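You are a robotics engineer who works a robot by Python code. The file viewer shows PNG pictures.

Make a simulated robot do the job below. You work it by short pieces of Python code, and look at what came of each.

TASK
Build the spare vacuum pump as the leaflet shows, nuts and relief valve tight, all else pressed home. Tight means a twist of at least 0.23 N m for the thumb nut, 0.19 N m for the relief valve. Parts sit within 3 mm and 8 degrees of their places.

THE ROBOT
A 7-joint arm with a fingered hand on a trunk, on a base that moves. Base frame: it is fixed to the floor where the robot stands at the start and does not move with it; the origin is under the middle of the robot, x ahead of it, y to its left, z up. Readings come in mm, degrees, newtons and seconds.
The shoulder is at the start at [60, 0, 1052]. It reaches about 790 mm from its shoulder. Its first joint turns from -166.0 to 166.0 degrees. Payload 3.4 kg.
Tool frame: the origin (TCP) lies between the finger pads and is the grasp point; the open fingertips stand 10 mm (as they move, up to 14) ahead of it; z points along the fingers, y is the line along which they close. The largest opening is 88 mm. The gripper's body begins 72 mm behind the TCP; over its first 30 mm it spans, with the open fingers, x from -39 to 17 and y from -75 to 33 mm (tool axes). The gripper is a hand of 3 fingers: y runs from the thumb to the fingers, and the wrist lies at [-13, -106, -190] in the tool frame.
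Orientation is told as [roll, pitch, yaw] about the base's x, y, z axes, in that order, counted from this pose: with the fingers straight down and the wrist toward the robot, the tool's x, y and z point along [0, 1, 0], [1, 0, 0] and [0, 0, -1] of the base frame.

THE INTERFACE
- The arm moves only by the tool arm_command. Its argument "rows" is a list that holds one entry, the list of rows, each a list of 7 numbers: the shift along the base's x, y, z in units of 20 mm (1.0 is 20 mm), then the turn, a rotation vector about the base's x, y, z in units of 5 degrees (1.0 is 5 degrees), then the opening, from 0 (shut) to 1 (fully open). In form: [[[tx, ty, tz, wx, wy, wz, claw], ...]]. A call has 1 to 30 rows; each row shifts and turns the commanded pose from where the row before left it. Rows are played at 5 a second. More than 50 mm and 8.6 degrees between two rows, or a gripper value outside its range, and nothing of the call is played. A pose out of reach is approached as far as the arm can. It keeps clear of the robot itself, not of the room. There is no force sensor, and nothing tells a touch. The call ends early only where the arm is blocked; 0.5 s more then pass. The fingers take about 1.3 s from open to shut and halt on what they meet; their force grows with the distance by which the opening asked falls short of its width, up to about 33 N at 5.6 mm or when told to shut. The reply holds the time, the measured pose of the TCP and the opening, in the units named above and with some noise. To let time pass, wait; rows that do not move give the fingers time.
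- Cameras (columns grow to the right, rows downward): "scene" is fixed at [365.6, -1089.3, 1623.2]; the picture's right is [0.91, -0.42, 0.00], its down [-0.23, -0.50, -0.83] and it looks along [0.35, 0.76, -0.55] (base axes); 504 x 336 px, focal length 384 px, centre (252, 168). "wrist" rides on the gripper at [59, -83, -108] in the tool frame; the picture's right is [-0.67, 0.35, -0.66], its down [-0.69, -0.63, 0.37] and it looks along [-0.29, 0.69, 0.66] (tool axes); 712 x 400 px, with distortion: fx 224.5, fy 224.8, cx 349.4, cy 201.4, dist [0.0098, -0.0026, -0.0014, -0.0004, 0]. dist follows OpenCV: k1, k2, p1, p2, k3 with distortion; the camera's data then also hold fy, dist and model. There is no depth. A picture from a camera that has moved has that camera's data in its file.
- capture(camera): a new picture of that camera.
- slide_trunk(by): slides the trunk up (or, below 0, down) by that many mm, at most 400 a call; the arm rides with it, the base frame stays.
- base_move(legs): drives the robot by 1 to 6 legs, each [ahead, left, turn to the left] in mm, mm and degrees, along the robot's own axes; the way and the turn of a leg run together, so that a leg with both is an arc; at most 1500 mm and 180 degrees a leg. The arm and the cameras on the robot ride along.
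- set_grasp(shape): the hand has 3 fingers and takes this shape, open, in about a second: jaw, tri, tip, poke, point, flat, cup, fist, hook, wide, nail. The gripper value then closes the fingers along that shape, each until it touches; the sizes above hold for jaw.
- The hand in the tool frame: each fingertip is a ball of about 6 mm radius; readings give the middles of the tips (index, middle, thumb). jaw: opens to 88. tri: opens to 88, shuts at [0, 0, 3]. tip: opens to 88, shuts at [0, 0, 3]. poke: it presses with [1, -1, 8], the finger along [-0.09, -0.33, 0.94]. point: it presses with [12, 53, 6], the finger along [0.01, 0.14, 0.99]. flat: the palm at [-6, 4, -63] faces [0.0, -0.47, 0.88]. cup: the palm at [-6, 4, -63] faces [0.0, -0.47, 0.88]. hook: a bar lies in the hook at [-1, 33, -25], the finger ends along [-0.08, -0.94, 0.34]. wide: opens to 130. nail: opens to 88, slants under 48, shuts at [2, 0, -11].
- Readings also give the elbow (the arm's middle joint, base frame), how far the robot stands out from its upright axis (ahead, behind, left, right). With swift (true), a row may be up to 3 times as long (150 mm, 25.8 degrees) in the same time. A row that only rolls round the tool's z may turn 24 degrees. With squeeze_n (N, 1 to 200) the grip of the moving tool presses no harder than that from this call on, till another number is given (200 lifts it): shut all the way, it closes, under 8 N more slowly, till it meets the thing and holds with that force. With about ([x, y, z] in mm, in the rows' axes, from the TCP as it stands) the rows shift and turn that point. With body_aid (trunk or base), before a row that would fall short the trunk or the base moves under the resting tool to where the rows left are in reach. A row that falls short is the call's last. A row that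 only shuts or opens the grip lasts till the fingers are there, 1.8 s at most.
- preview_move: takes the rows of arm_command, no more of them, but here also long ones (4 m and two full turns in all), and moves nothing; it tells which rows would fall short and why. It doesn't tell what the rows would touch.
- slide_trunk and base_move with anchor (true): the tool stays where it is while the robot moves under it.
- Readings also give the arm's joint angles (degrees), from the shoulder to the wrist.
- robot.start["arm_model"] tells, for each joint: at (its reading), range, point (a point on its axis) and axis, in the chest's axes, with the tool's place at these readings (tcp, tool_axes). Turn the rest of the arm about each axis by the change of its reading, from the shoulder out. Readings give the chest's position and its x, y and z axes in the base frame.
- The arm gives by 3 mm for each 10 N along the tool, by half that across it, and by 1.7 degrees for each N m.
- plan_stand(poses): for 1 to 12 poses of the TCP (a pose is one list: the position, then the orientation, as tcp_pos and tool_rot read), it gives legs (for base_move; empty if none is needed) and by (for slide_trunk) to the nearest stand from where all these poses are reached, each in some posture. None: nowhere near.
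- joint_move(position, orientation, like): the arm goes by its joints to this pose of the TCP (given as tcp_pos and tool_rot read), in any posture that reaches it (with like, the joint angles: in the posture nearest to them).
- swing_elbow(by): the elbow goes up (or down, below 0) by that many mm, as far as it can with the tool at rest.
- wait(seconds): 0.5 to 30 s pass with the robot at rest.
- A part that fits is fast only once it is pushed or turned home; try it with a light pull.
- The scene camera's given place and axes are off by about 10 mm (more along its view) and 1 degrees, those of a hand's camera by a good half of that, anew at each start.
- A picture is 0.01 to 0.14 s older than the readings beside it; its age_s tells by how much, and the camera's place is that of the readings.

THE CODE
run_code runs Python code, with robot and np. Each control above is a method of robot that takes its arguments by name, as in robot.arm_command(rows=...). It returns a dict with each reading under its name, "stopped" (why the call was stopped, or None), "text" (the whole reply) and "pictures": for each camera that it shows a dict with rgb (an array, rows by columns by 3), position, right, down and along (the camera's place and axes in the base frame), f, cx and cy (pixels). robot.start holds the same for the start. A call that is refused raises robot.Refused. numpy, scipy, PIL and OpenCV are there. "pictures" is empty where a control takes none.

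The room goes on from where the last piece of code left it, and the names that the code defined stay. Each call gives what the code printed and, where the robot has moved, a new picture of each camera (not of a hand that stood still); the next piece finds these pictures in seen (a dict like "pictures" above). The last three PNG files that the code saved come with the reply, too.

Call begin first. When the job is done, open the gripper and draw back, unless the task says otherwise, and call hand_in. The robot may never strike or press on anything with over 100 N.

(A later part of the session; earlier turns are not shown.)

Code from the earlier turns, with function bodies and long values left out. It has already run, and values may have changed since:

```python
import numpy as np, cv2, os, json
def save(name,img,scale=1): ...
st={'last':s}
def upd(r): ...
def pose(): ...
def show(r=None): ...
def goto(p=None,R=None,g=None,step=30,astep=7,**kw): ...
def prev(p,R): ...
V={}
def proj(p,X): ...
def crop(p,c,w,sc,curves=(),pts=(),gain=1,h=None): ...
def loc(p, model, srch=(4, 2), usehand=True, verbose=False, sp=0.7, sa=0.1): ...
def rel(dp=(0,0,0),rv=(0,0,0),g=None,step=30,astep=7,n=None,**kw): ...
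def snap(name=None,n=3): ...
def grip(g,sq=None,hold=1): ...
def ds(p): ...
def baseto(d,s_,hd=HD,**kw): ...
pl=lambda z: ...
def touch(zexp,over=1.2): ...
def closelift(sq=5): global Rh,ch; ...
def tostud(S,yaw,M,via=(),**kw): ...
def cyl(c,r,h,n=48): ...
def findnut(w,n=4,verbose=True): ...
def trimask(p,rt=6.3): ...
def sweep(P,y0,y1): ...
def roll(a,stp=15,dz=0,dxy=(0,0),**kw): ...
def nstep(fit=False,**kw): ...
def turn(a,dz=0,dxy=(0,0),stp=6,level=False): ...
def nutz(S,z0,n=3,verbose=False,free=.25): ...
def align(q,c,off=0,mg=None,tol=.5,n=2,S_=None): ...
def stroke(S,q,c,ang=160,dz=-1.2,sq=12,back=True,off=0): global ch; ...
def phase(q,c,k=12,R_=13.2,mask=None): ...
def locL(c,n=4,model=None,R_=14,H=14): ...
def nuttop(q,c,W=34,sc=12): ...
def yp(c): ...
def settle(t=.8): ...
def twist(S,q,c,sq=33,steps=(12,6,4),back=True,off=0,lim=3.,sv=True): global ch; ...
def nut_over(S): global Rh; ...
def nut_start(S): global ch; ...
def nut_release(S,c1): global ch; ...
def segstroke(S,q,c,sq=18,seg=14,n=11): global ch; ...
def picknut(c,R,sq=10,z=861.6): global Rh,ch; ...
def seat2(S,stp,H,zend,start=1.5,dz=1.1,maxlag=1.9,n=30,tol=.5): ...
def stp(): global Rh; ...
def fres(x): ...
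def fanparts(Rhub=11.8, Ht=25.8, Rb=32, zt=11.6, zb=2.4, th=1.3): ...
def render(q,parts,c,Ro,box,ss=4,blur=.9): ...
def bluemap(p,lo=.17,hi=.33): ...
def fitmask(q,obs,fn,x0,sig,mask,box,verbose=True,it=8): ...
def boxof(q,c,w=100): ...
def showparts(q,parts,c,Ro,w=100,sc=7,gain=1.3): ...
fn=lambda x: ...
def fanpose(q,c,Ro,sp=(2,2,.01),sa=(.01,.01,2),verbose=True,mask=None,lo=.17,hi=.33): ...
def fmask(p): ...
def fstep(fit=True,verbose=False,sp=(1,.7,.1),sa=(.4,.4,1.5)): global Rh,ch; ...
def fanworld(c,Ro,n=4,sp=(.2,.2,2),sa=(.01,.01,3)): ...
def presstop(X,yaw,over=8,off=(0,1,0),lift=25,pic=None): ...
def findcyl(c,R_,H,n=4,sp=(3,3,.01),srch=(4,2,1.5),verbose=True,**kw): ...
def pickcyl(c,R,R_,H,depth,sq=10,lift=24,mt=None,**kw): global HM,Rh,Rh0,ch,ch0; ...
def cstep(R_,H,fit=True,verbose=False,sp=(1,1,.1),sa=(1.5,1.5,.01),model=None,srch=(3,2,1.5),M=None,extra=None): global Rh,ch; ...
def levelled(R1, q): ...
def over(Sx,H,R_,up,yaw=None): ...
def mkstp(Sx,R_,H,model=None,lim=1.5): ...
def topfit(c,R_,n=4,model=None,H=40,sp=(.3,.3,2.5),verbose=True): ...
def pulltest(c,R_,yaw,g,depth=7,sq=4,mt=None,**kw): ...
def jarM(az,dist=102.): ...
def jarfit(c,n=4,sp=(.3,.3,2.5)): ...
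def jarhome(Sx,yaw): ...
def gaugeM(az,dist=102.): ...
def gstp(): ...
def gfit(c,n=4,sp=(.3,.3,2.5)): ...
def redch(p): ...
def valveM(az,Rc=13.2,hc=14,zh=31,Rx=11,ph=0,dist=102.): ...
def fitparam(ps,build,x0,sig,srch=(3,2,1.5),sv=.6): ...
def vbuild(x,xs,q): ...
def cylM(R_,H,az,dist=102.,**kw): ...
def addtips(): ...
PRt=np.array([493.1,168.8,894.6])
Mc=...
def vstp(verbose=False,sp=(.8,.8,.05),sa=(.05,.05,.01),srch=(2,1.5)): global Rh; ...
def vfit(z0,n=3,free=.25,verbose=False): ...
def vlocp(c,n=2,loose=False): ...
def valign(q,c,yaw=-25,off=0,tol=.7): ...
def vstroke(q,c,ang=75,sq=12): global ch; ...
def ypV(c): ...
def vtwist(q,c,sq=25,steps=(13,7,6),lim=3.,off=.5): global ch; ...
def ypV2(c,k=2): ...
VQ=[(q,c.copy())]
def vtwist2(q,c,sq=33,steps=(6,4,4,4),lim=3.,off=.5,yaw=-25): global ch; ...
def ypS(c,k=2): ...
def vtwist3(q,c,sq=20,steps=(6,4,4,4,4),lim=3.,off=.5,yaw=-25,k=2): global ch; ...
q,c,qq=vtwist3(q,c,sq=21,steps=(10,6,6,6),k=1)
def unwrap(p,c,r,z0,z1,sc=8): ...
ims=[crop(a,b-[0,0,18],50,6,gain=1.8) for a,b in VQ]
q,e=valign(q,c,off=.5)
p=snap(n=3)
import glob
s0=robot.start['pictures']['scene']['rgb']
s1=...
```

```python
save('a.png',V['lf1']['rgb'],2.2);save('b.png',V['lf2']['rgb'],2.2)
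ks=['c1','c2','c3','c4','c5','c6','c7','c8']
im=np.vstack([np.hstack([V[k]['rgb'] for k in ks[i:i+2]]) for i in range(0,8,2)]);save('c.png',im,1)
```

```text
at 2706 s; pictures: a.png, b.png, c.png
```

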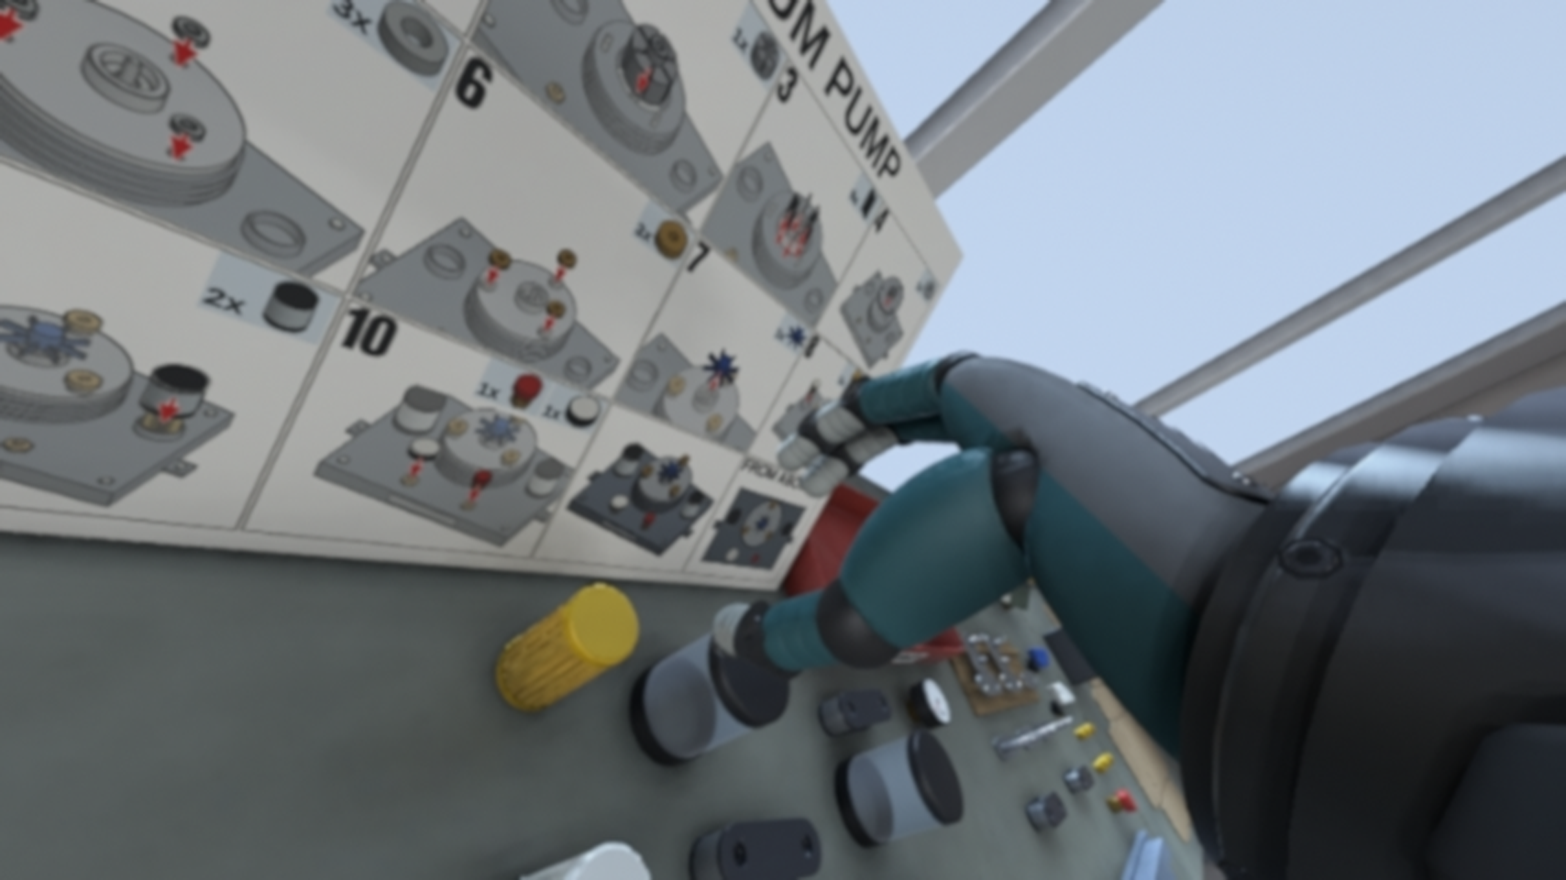

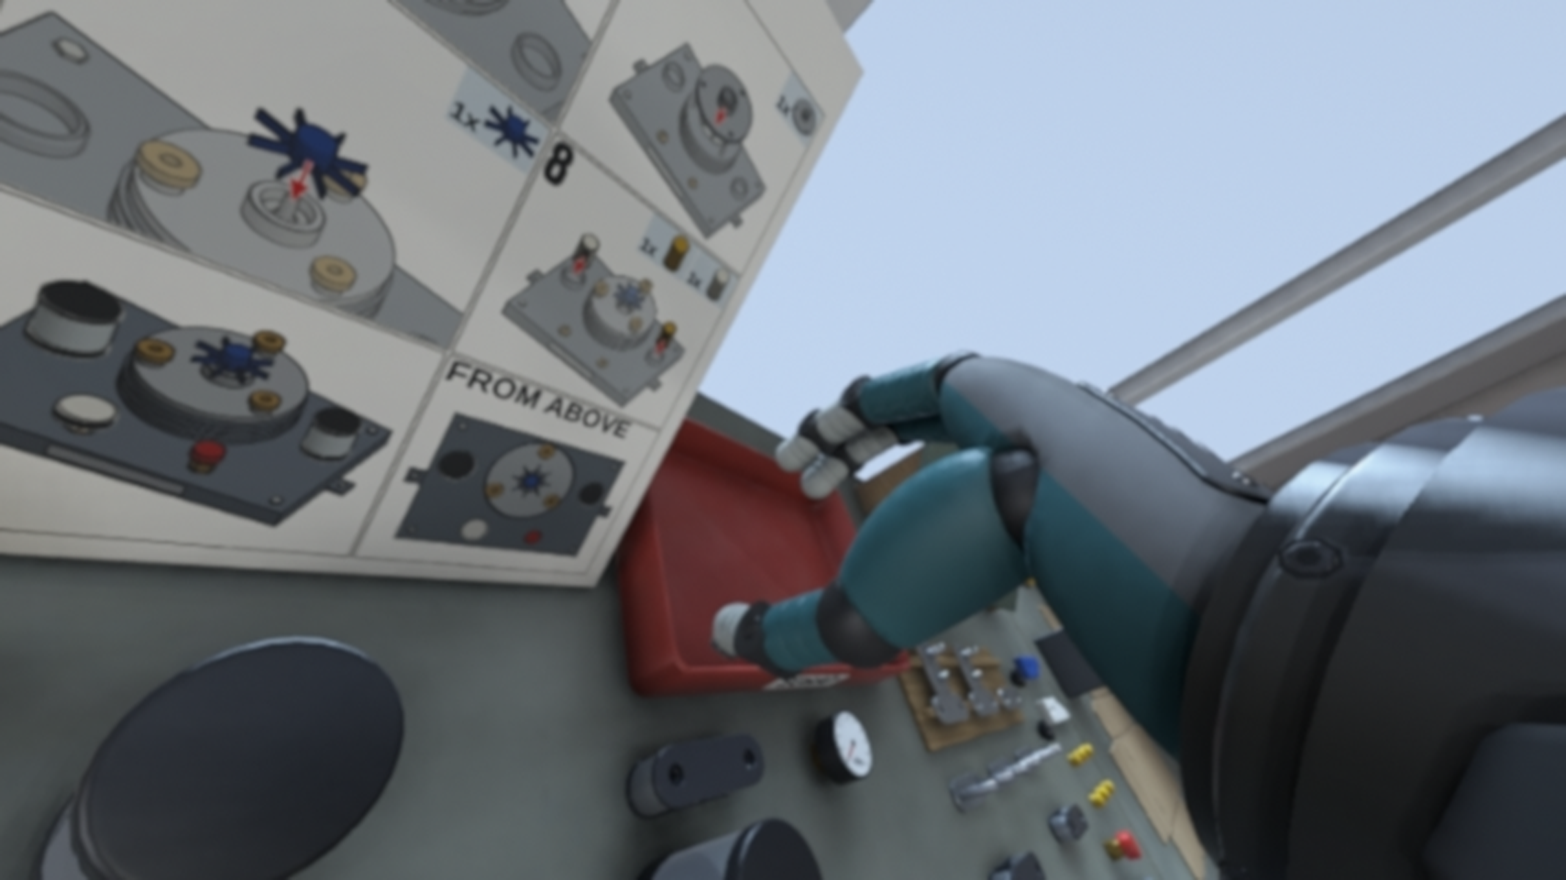

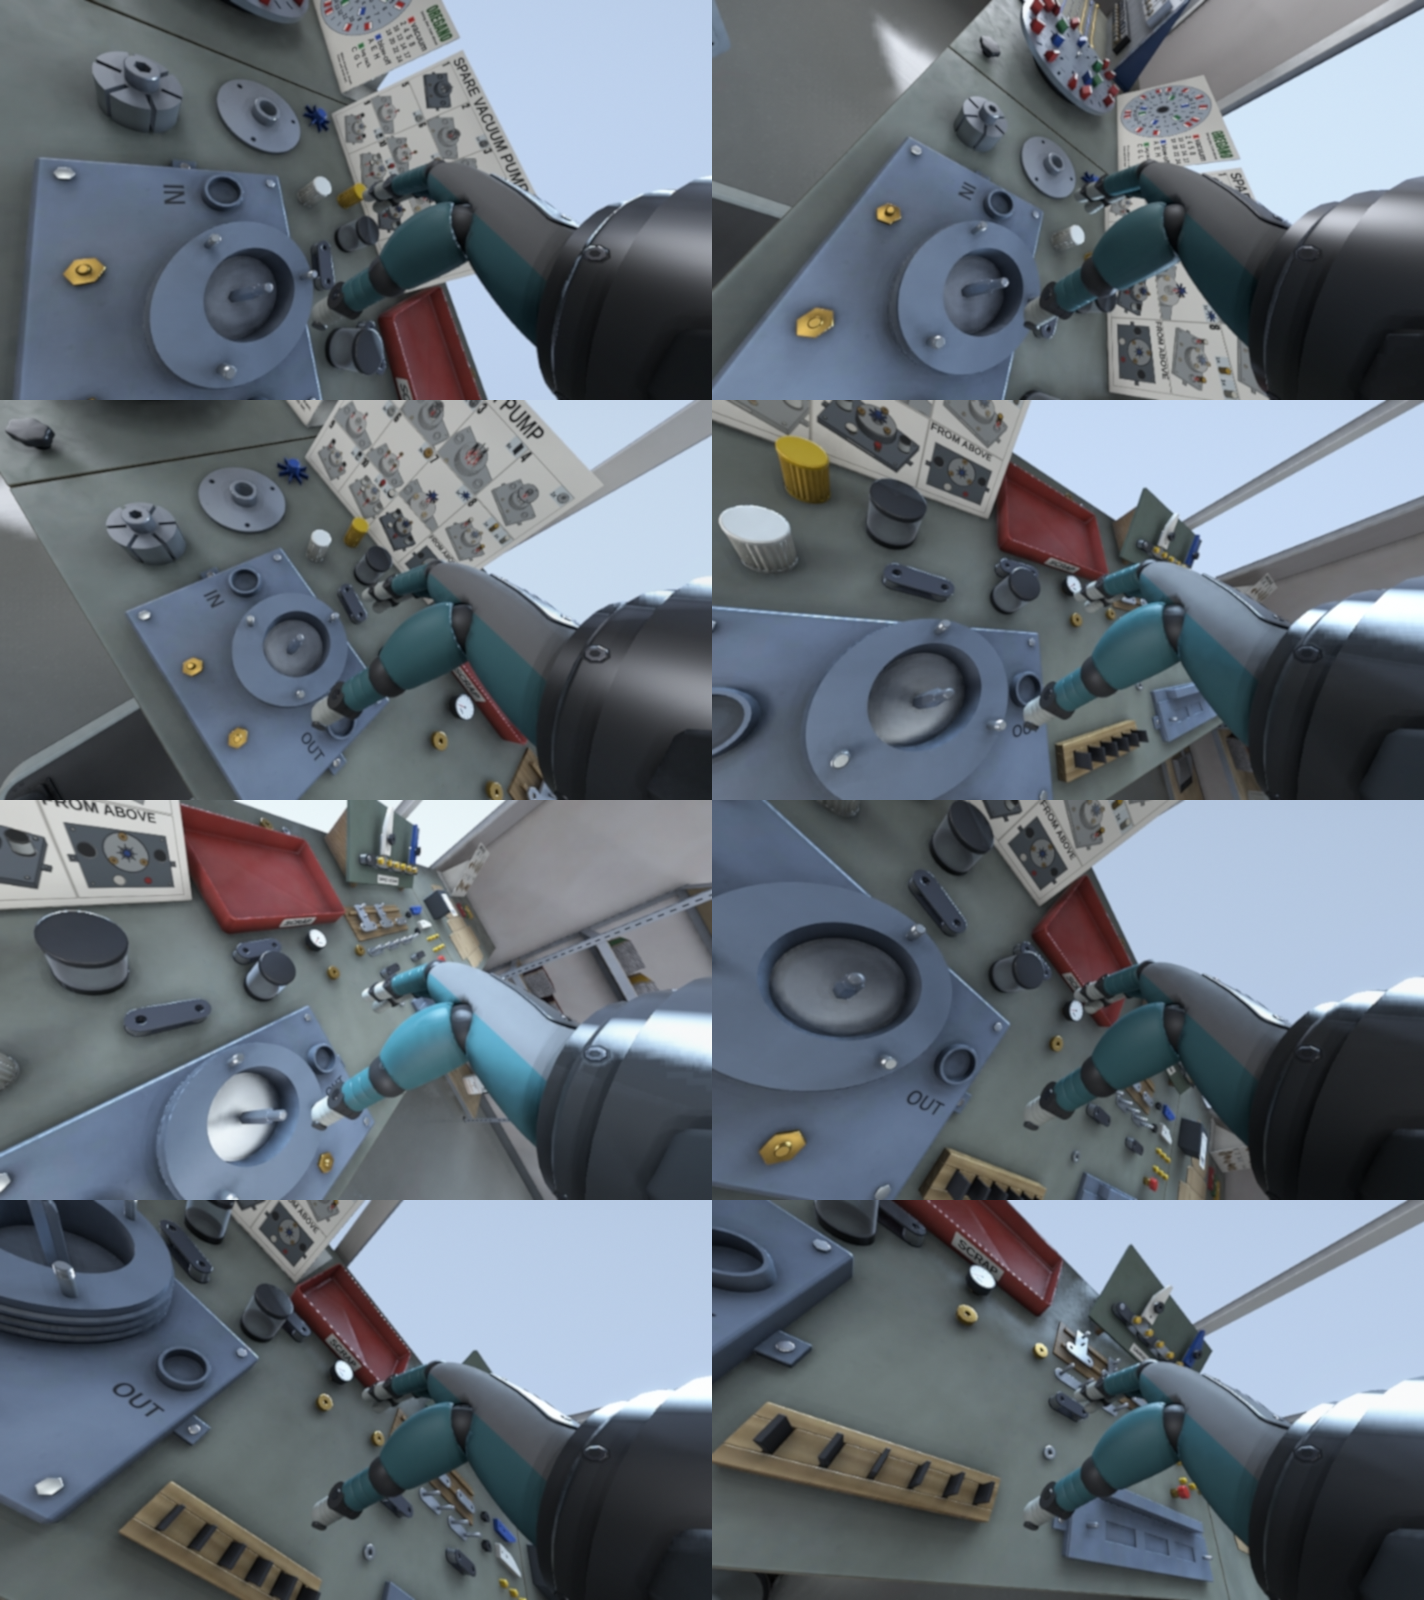

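```python
print(ds([0,0,0]),ds(st['last']['robot x, y, heading']),ds([495,169,0]),st['last']['stands out'])
baseto(-440,308)
show()
P,Rc=pose();print(ds([P[0],P[1],0]))
print(prev([355,165,985],[0,-25,-10]))
```

```text
[-440.64  197.3 ] [-342.83  308.25] [ 72.1  300.69] [462.0, 279.0, 264.0, 272.0]
base [-13.6, 109.0, 6.9] d,s [-439.99  307.14] t 2707.0 stop None chest 1050.3
t 2707.0 tcp [397.4, 155.8, 1037.4] rot [-0.2, -0.2, -24.7] w 38.7 j [14.5, -17.0, 20.3, 127.6, -25.3, 41.1, 53.5] stop None
[-26.39 300.26]
would fall short: row 3, 4 (row 3: joint 4 at its end (1 is at the shoulder); short by 16.0 mm and 6.0 degrees; the last pose is in reach with the trunk moved by -200.0 mm; with body_aid the robot looks for a place from which the rows are in reach)
fingertips at the last pose, as now bent (base frame): [[381.0, 169.0, 992.0], [378.0, 153.0, 993.0], [333.0, 169.0, 972.0]]
at 2707 s; pictures: scene, wrist
```

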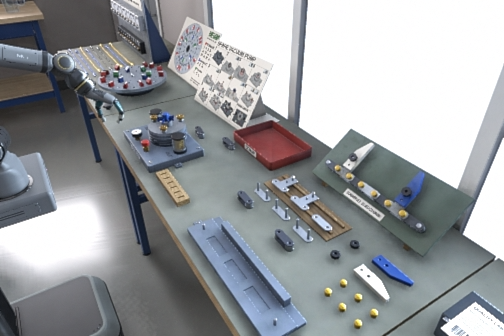

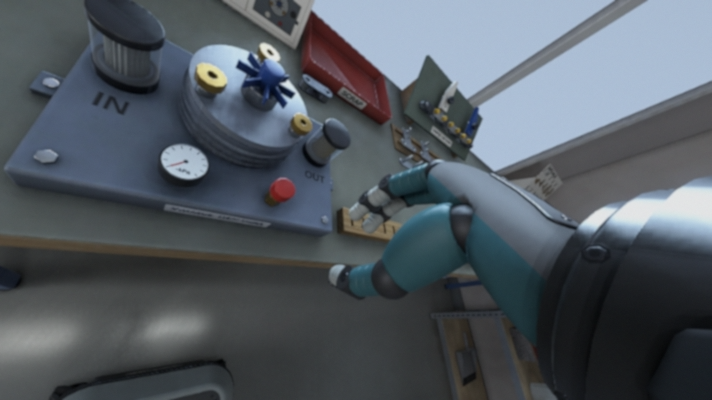

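```python
r=upd(robot.slide_trunk(by=-125));show()
settle(.5);p=snap(n=6)
save('a.png',np.hstack([crop(p,[493.1,168.8,900],80,7,gain=1.5),crop(p,[480.2,268.6,900],80,7,gain=1.5)]),1)
save('b.png',crop(p,[591,232,940],330,4.5,gain=1.4,h=190),1)
```

```text
t 2709.2 tcp [398.6, 156.8, 912.5] rot [-0.2, -0.1, -24.7] w 38.7 j [14.5, -17.0, 20.3, 127.5, -25.3, 41.3, 53.4] stop None
at 2710 s; pictures: scene, wrist, a.png, b.png
```

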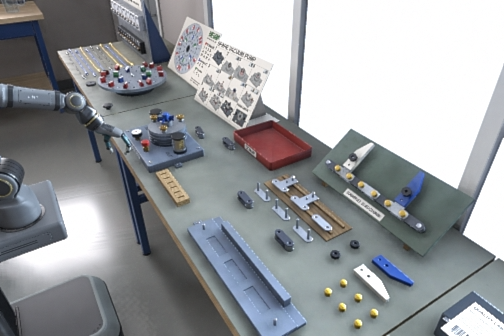

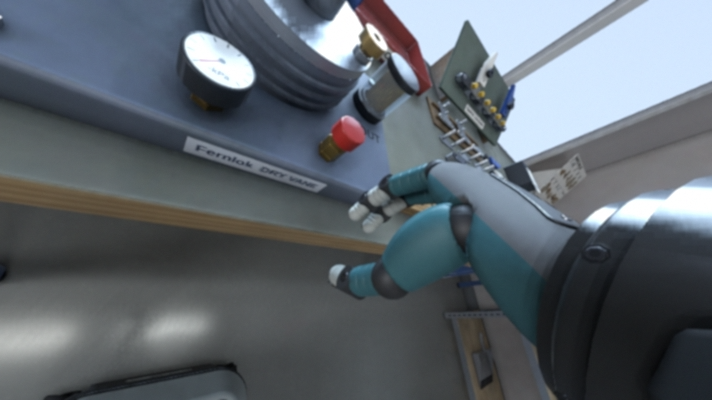

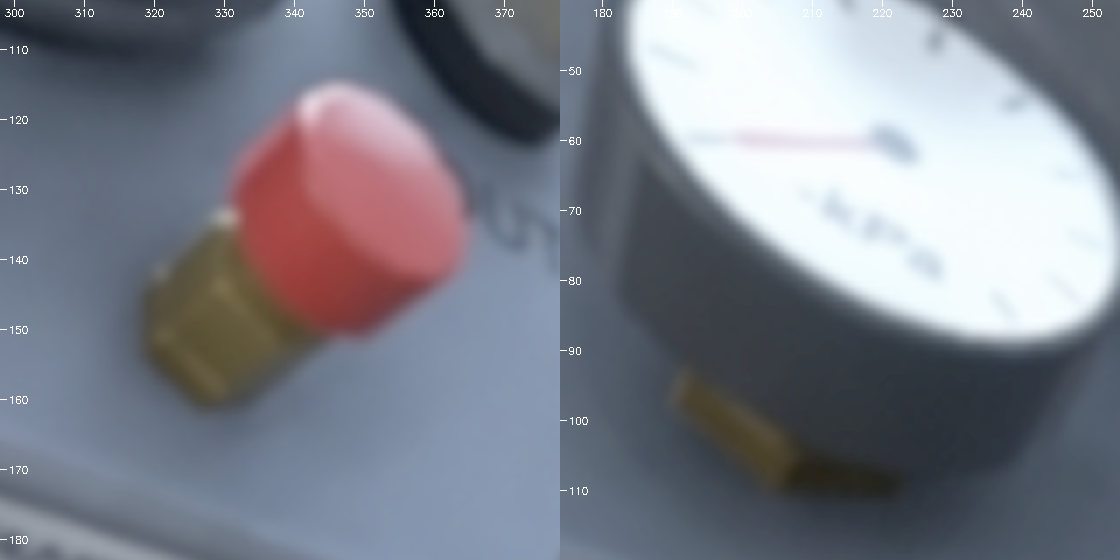

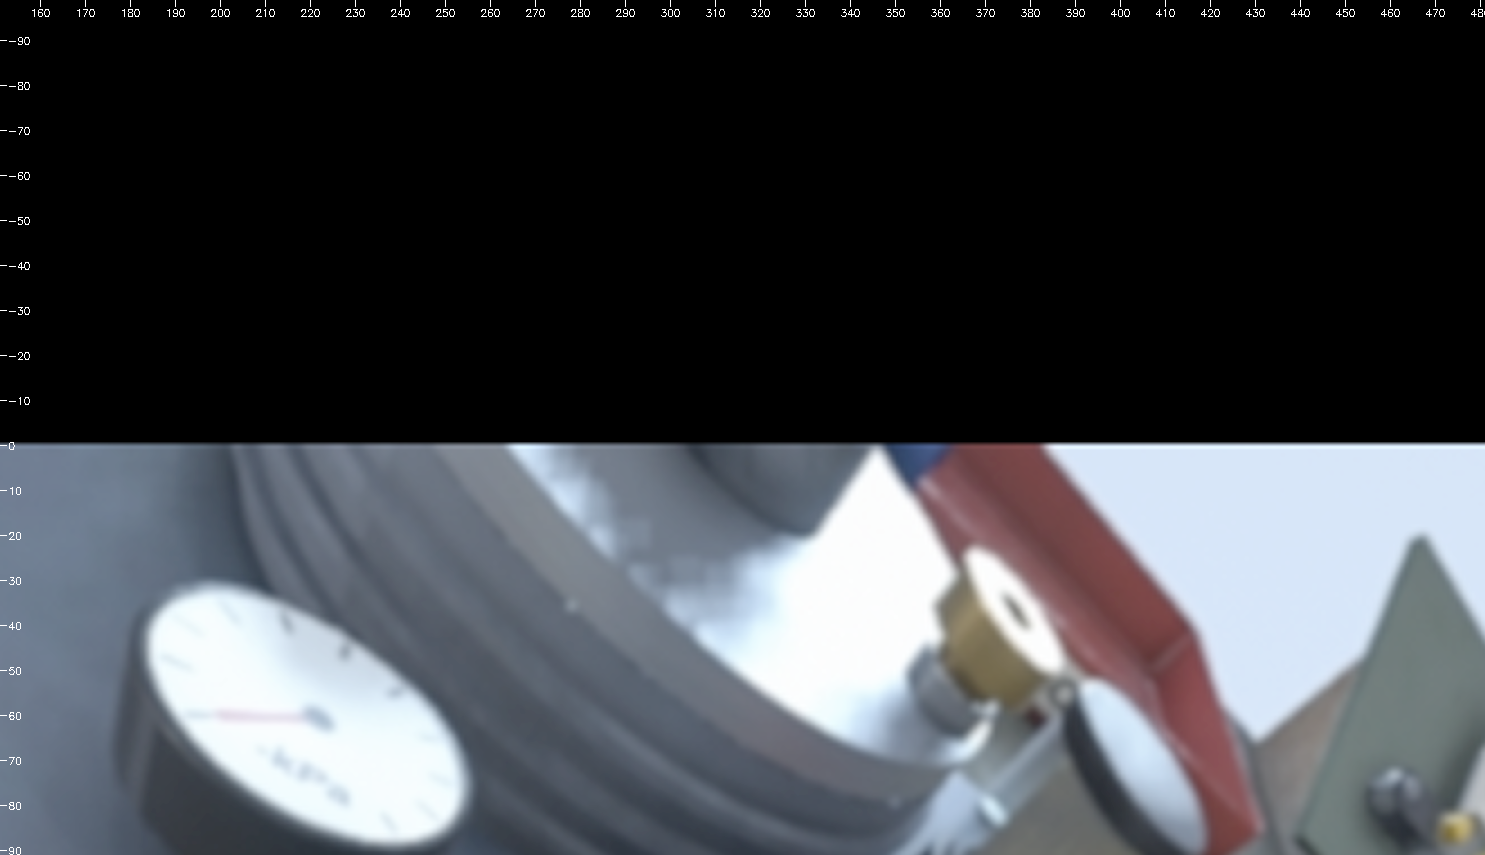

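```python
print(st['last']['trunk travel left (down, up)'],st['last']['elbow'])
print([ (np.round(np.mean(m[0] if isinstance(m,(tuple,list)) else m,0),1)) for m in Mc][:12])
for tgt,rr in [([400,160,915],[0,-30,-15]),([405,160,915],[0,-25,-20]),([400,130,915],[0,-30,-20])]:
    print(prev(tgt,rr))
```

```text
[-399.0, 191.0] [4.0, 132.6, 1187.4]
[array([591.2, 232. , 937.1]), array([500.7, 175. , 887.2]), array([492. , 178.6, 887.2]), array([484.5, 172.9, 887.2]), array([485.7, 163.5, 887.2]), array([494.4, 159.8, 887.2]), array([502. , 165.6, 887.2]), array([480.2, 268.6, 914.9])]
would fall short: row 4 (row 4: joint 4 at its end (1 is at the shoulder); short by 1.0 mm and 8.0 degrees; the last pose is in reach with the trunk moved by -50.0 mm; with body_aid the robot looks for a place from which the rows are in reach)
fingertips at the last pose, as now bent (base frame): [[424.0, 161.0, 925.0], [420.0, 146.0, 926.0], [379.0, 165.0, 901.0]]
every row is in reach
fingertips at the last pose, as now bent (base frame): [[430.0, 159.0, 923.0], [424.0, 144.0, 923.0], [383.0, 167.0, 903.0]]
would fall short: row 4 (row 4: joint 4 at its end (1 is at the shoulder); short by 7.0 mm and 8.0 degrees; the last pose is in reach with the trunk moved by -50.0 mm; with body_aid the robot looks for a place from which the rows are in reach)
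fingertips at the last pose, as now bent (base frame): [[424.0, 129.0, 925.0], [418.0, 114.0, 926.0], [379.0, 137.0, 901.0]]
at 2710 s; pictures: scene, wrist
```

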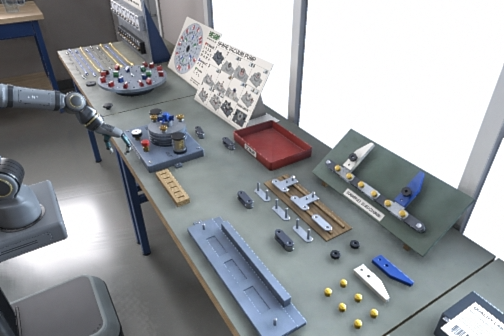

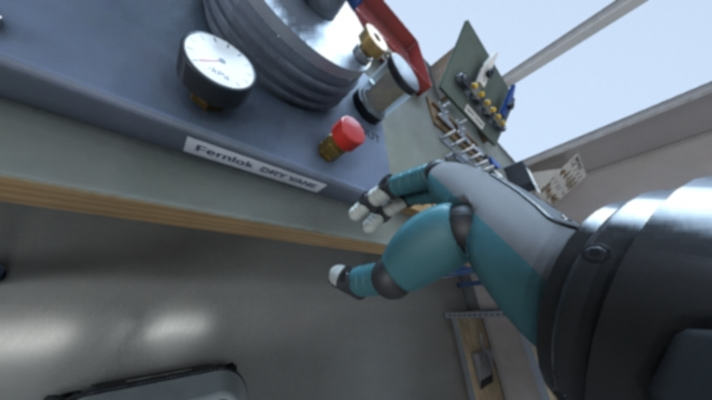

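```python
goto([405,160,915],[0,-25,-20],step=10,astep=4);show();settle(.5)
p=snap(n=6)
try:
    q2=loc(p,Mc[:1]+Mc[-1:],sp=4,sa=.6,srch=(6,3,2))
except Exception as e:
    print('loc',e);q2=p
def circ(c,r,z):
    a=np.radians(np.arange(0,361,10));return np.stack([c[0]+r*np.cos(a),c[1]+r*np.sin(a),z+0*a],1)
save('a.png',np.hstack([crop(q2,[493.1,168.8,900],70,8,gain=1.6),crop(q2,[493.1,168.8,900],70,8,curves=[circ(PRt,9.5,887.2),circ(PRt,10.5,920.3)],gain=1.6),crop(q2,[480.2,268.6,900],70,8,gain=1.6)]),1)
save('b.png',crop(q2,[591,232,935],330,4.5,gain=1.3,h=230),1)
```

```text
t 2712.0 tcp [403.9, 160.6, 915.3] rot [-0.3, -25.0, -19.9] w 38.7 j [26.8, -30.3, 38.6, 145.0, -65.1, 21.6, 97.7] stop None
at 2713 s; pictures: scene, wrist, a.png, b.png
```

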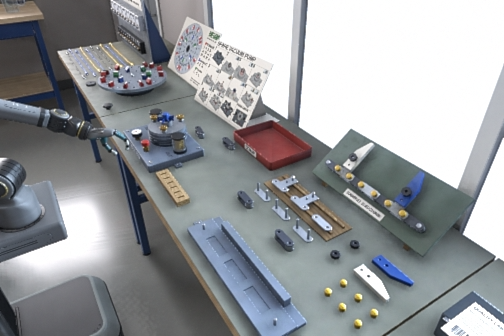

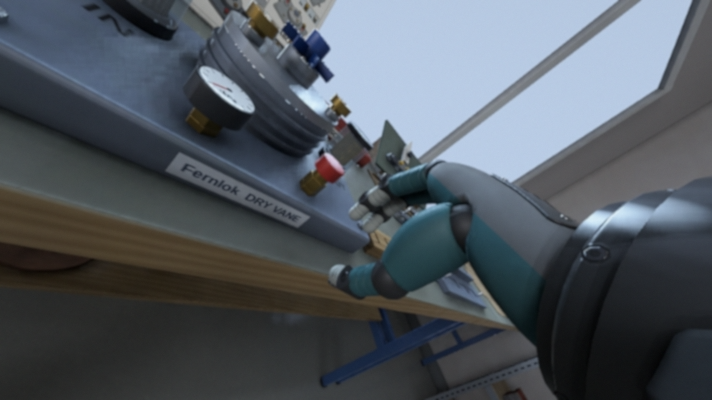

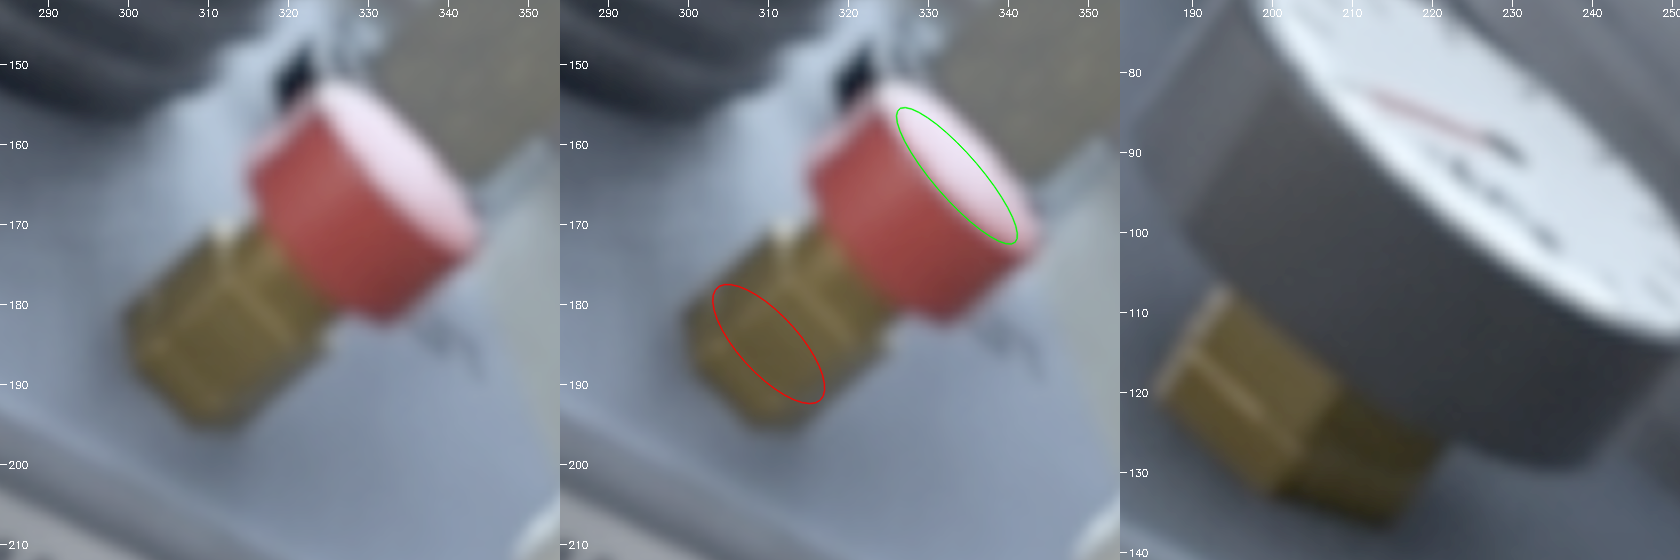

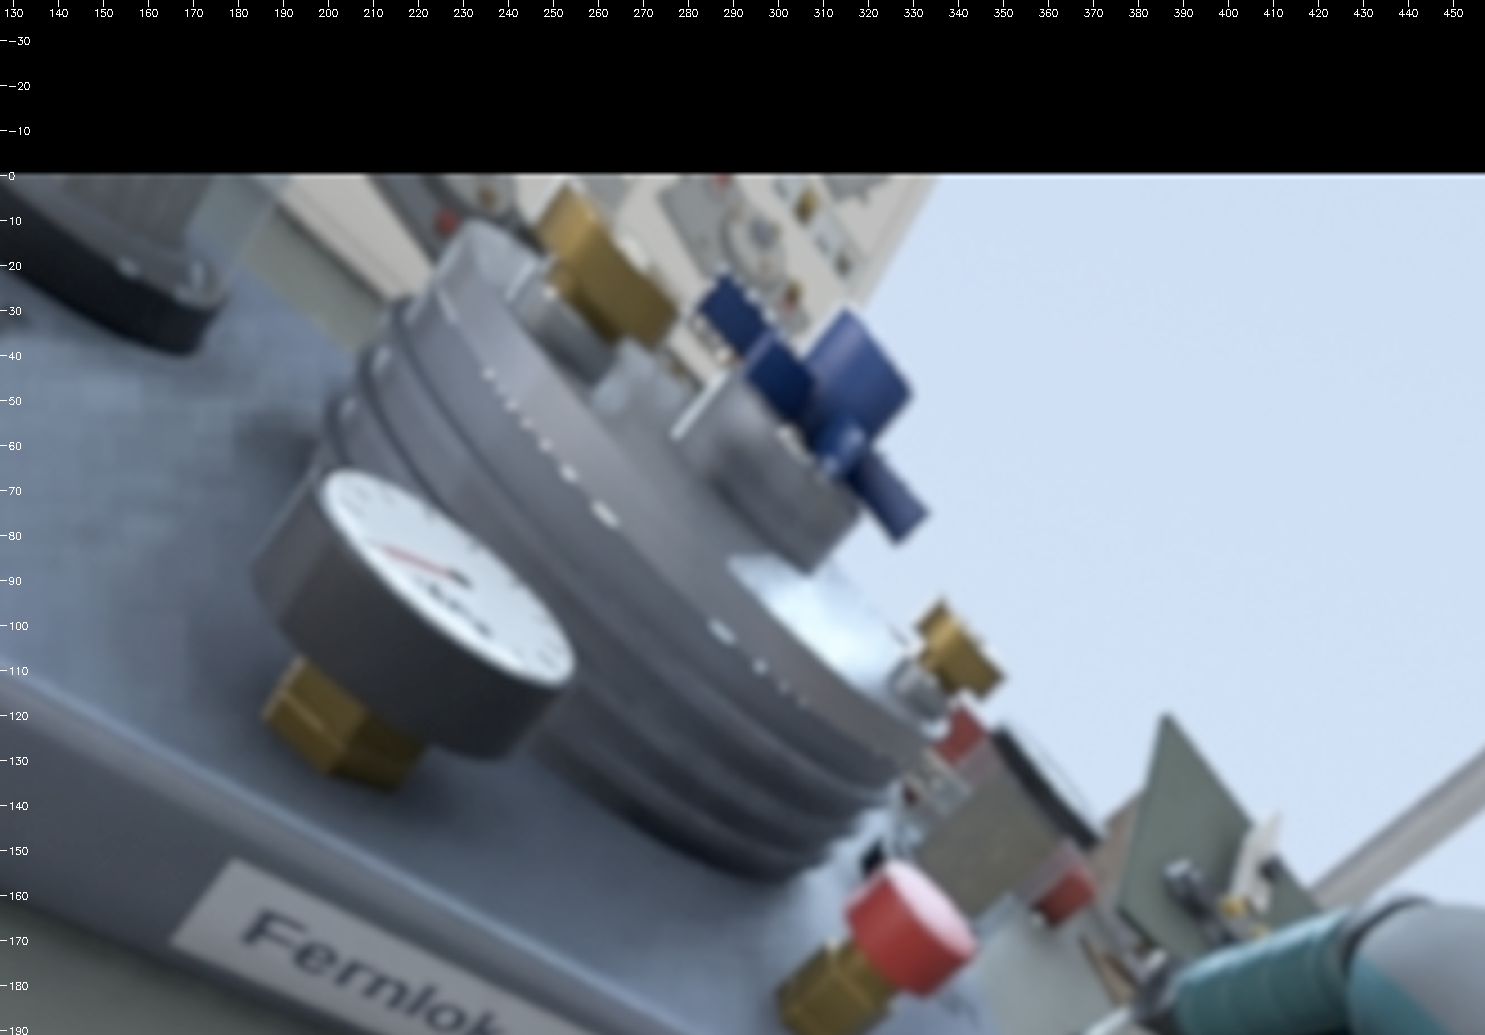

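```python
goto([398,157,930],[0,0,-20],step=10,astep=5)
r=upd(robot.slide_trunk(by=150))
goto([385,170,1090],[0,0,-10],step=15,astep=5)
grip(1.0);settle(2);show()
p=snap(n=4);save('a.png',p['rgb'],2)
```

```text
grip 85.4 [[7.8, 49.2, 1.8], [-7.7, 49.4, 3.5], [-0.3, -49.9, 1.0]] [385.0, 169.0, 1089.9]
t 2721.2 tcp [385.0, 169.0, 1090.0] rot [-0.1, -0.2, -9.7] w 85.4 j [-3.5, -22.5, 2.6, 127.8, -19.5, 41.5, 34.1] stop None
at 2721 s; pictures: scene, wrist, a.png
```

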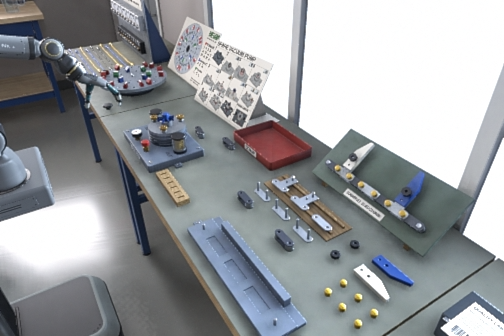

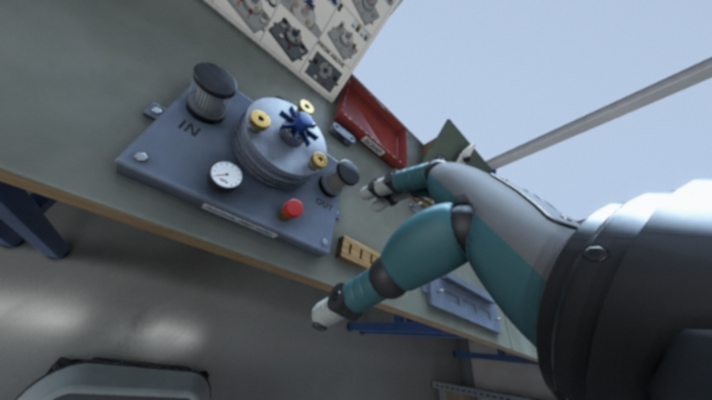

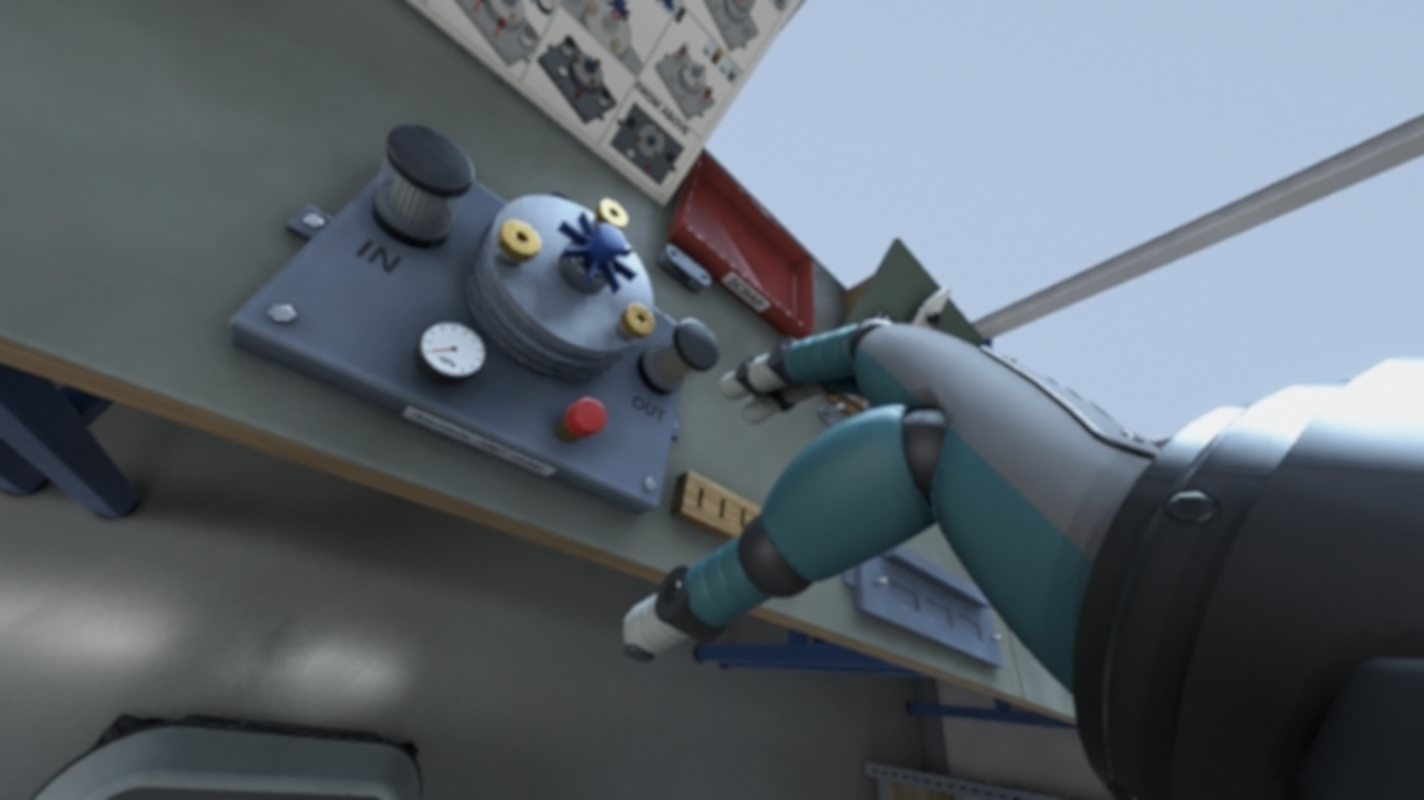

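Request:
hand_in()

```text
Handed in.
```

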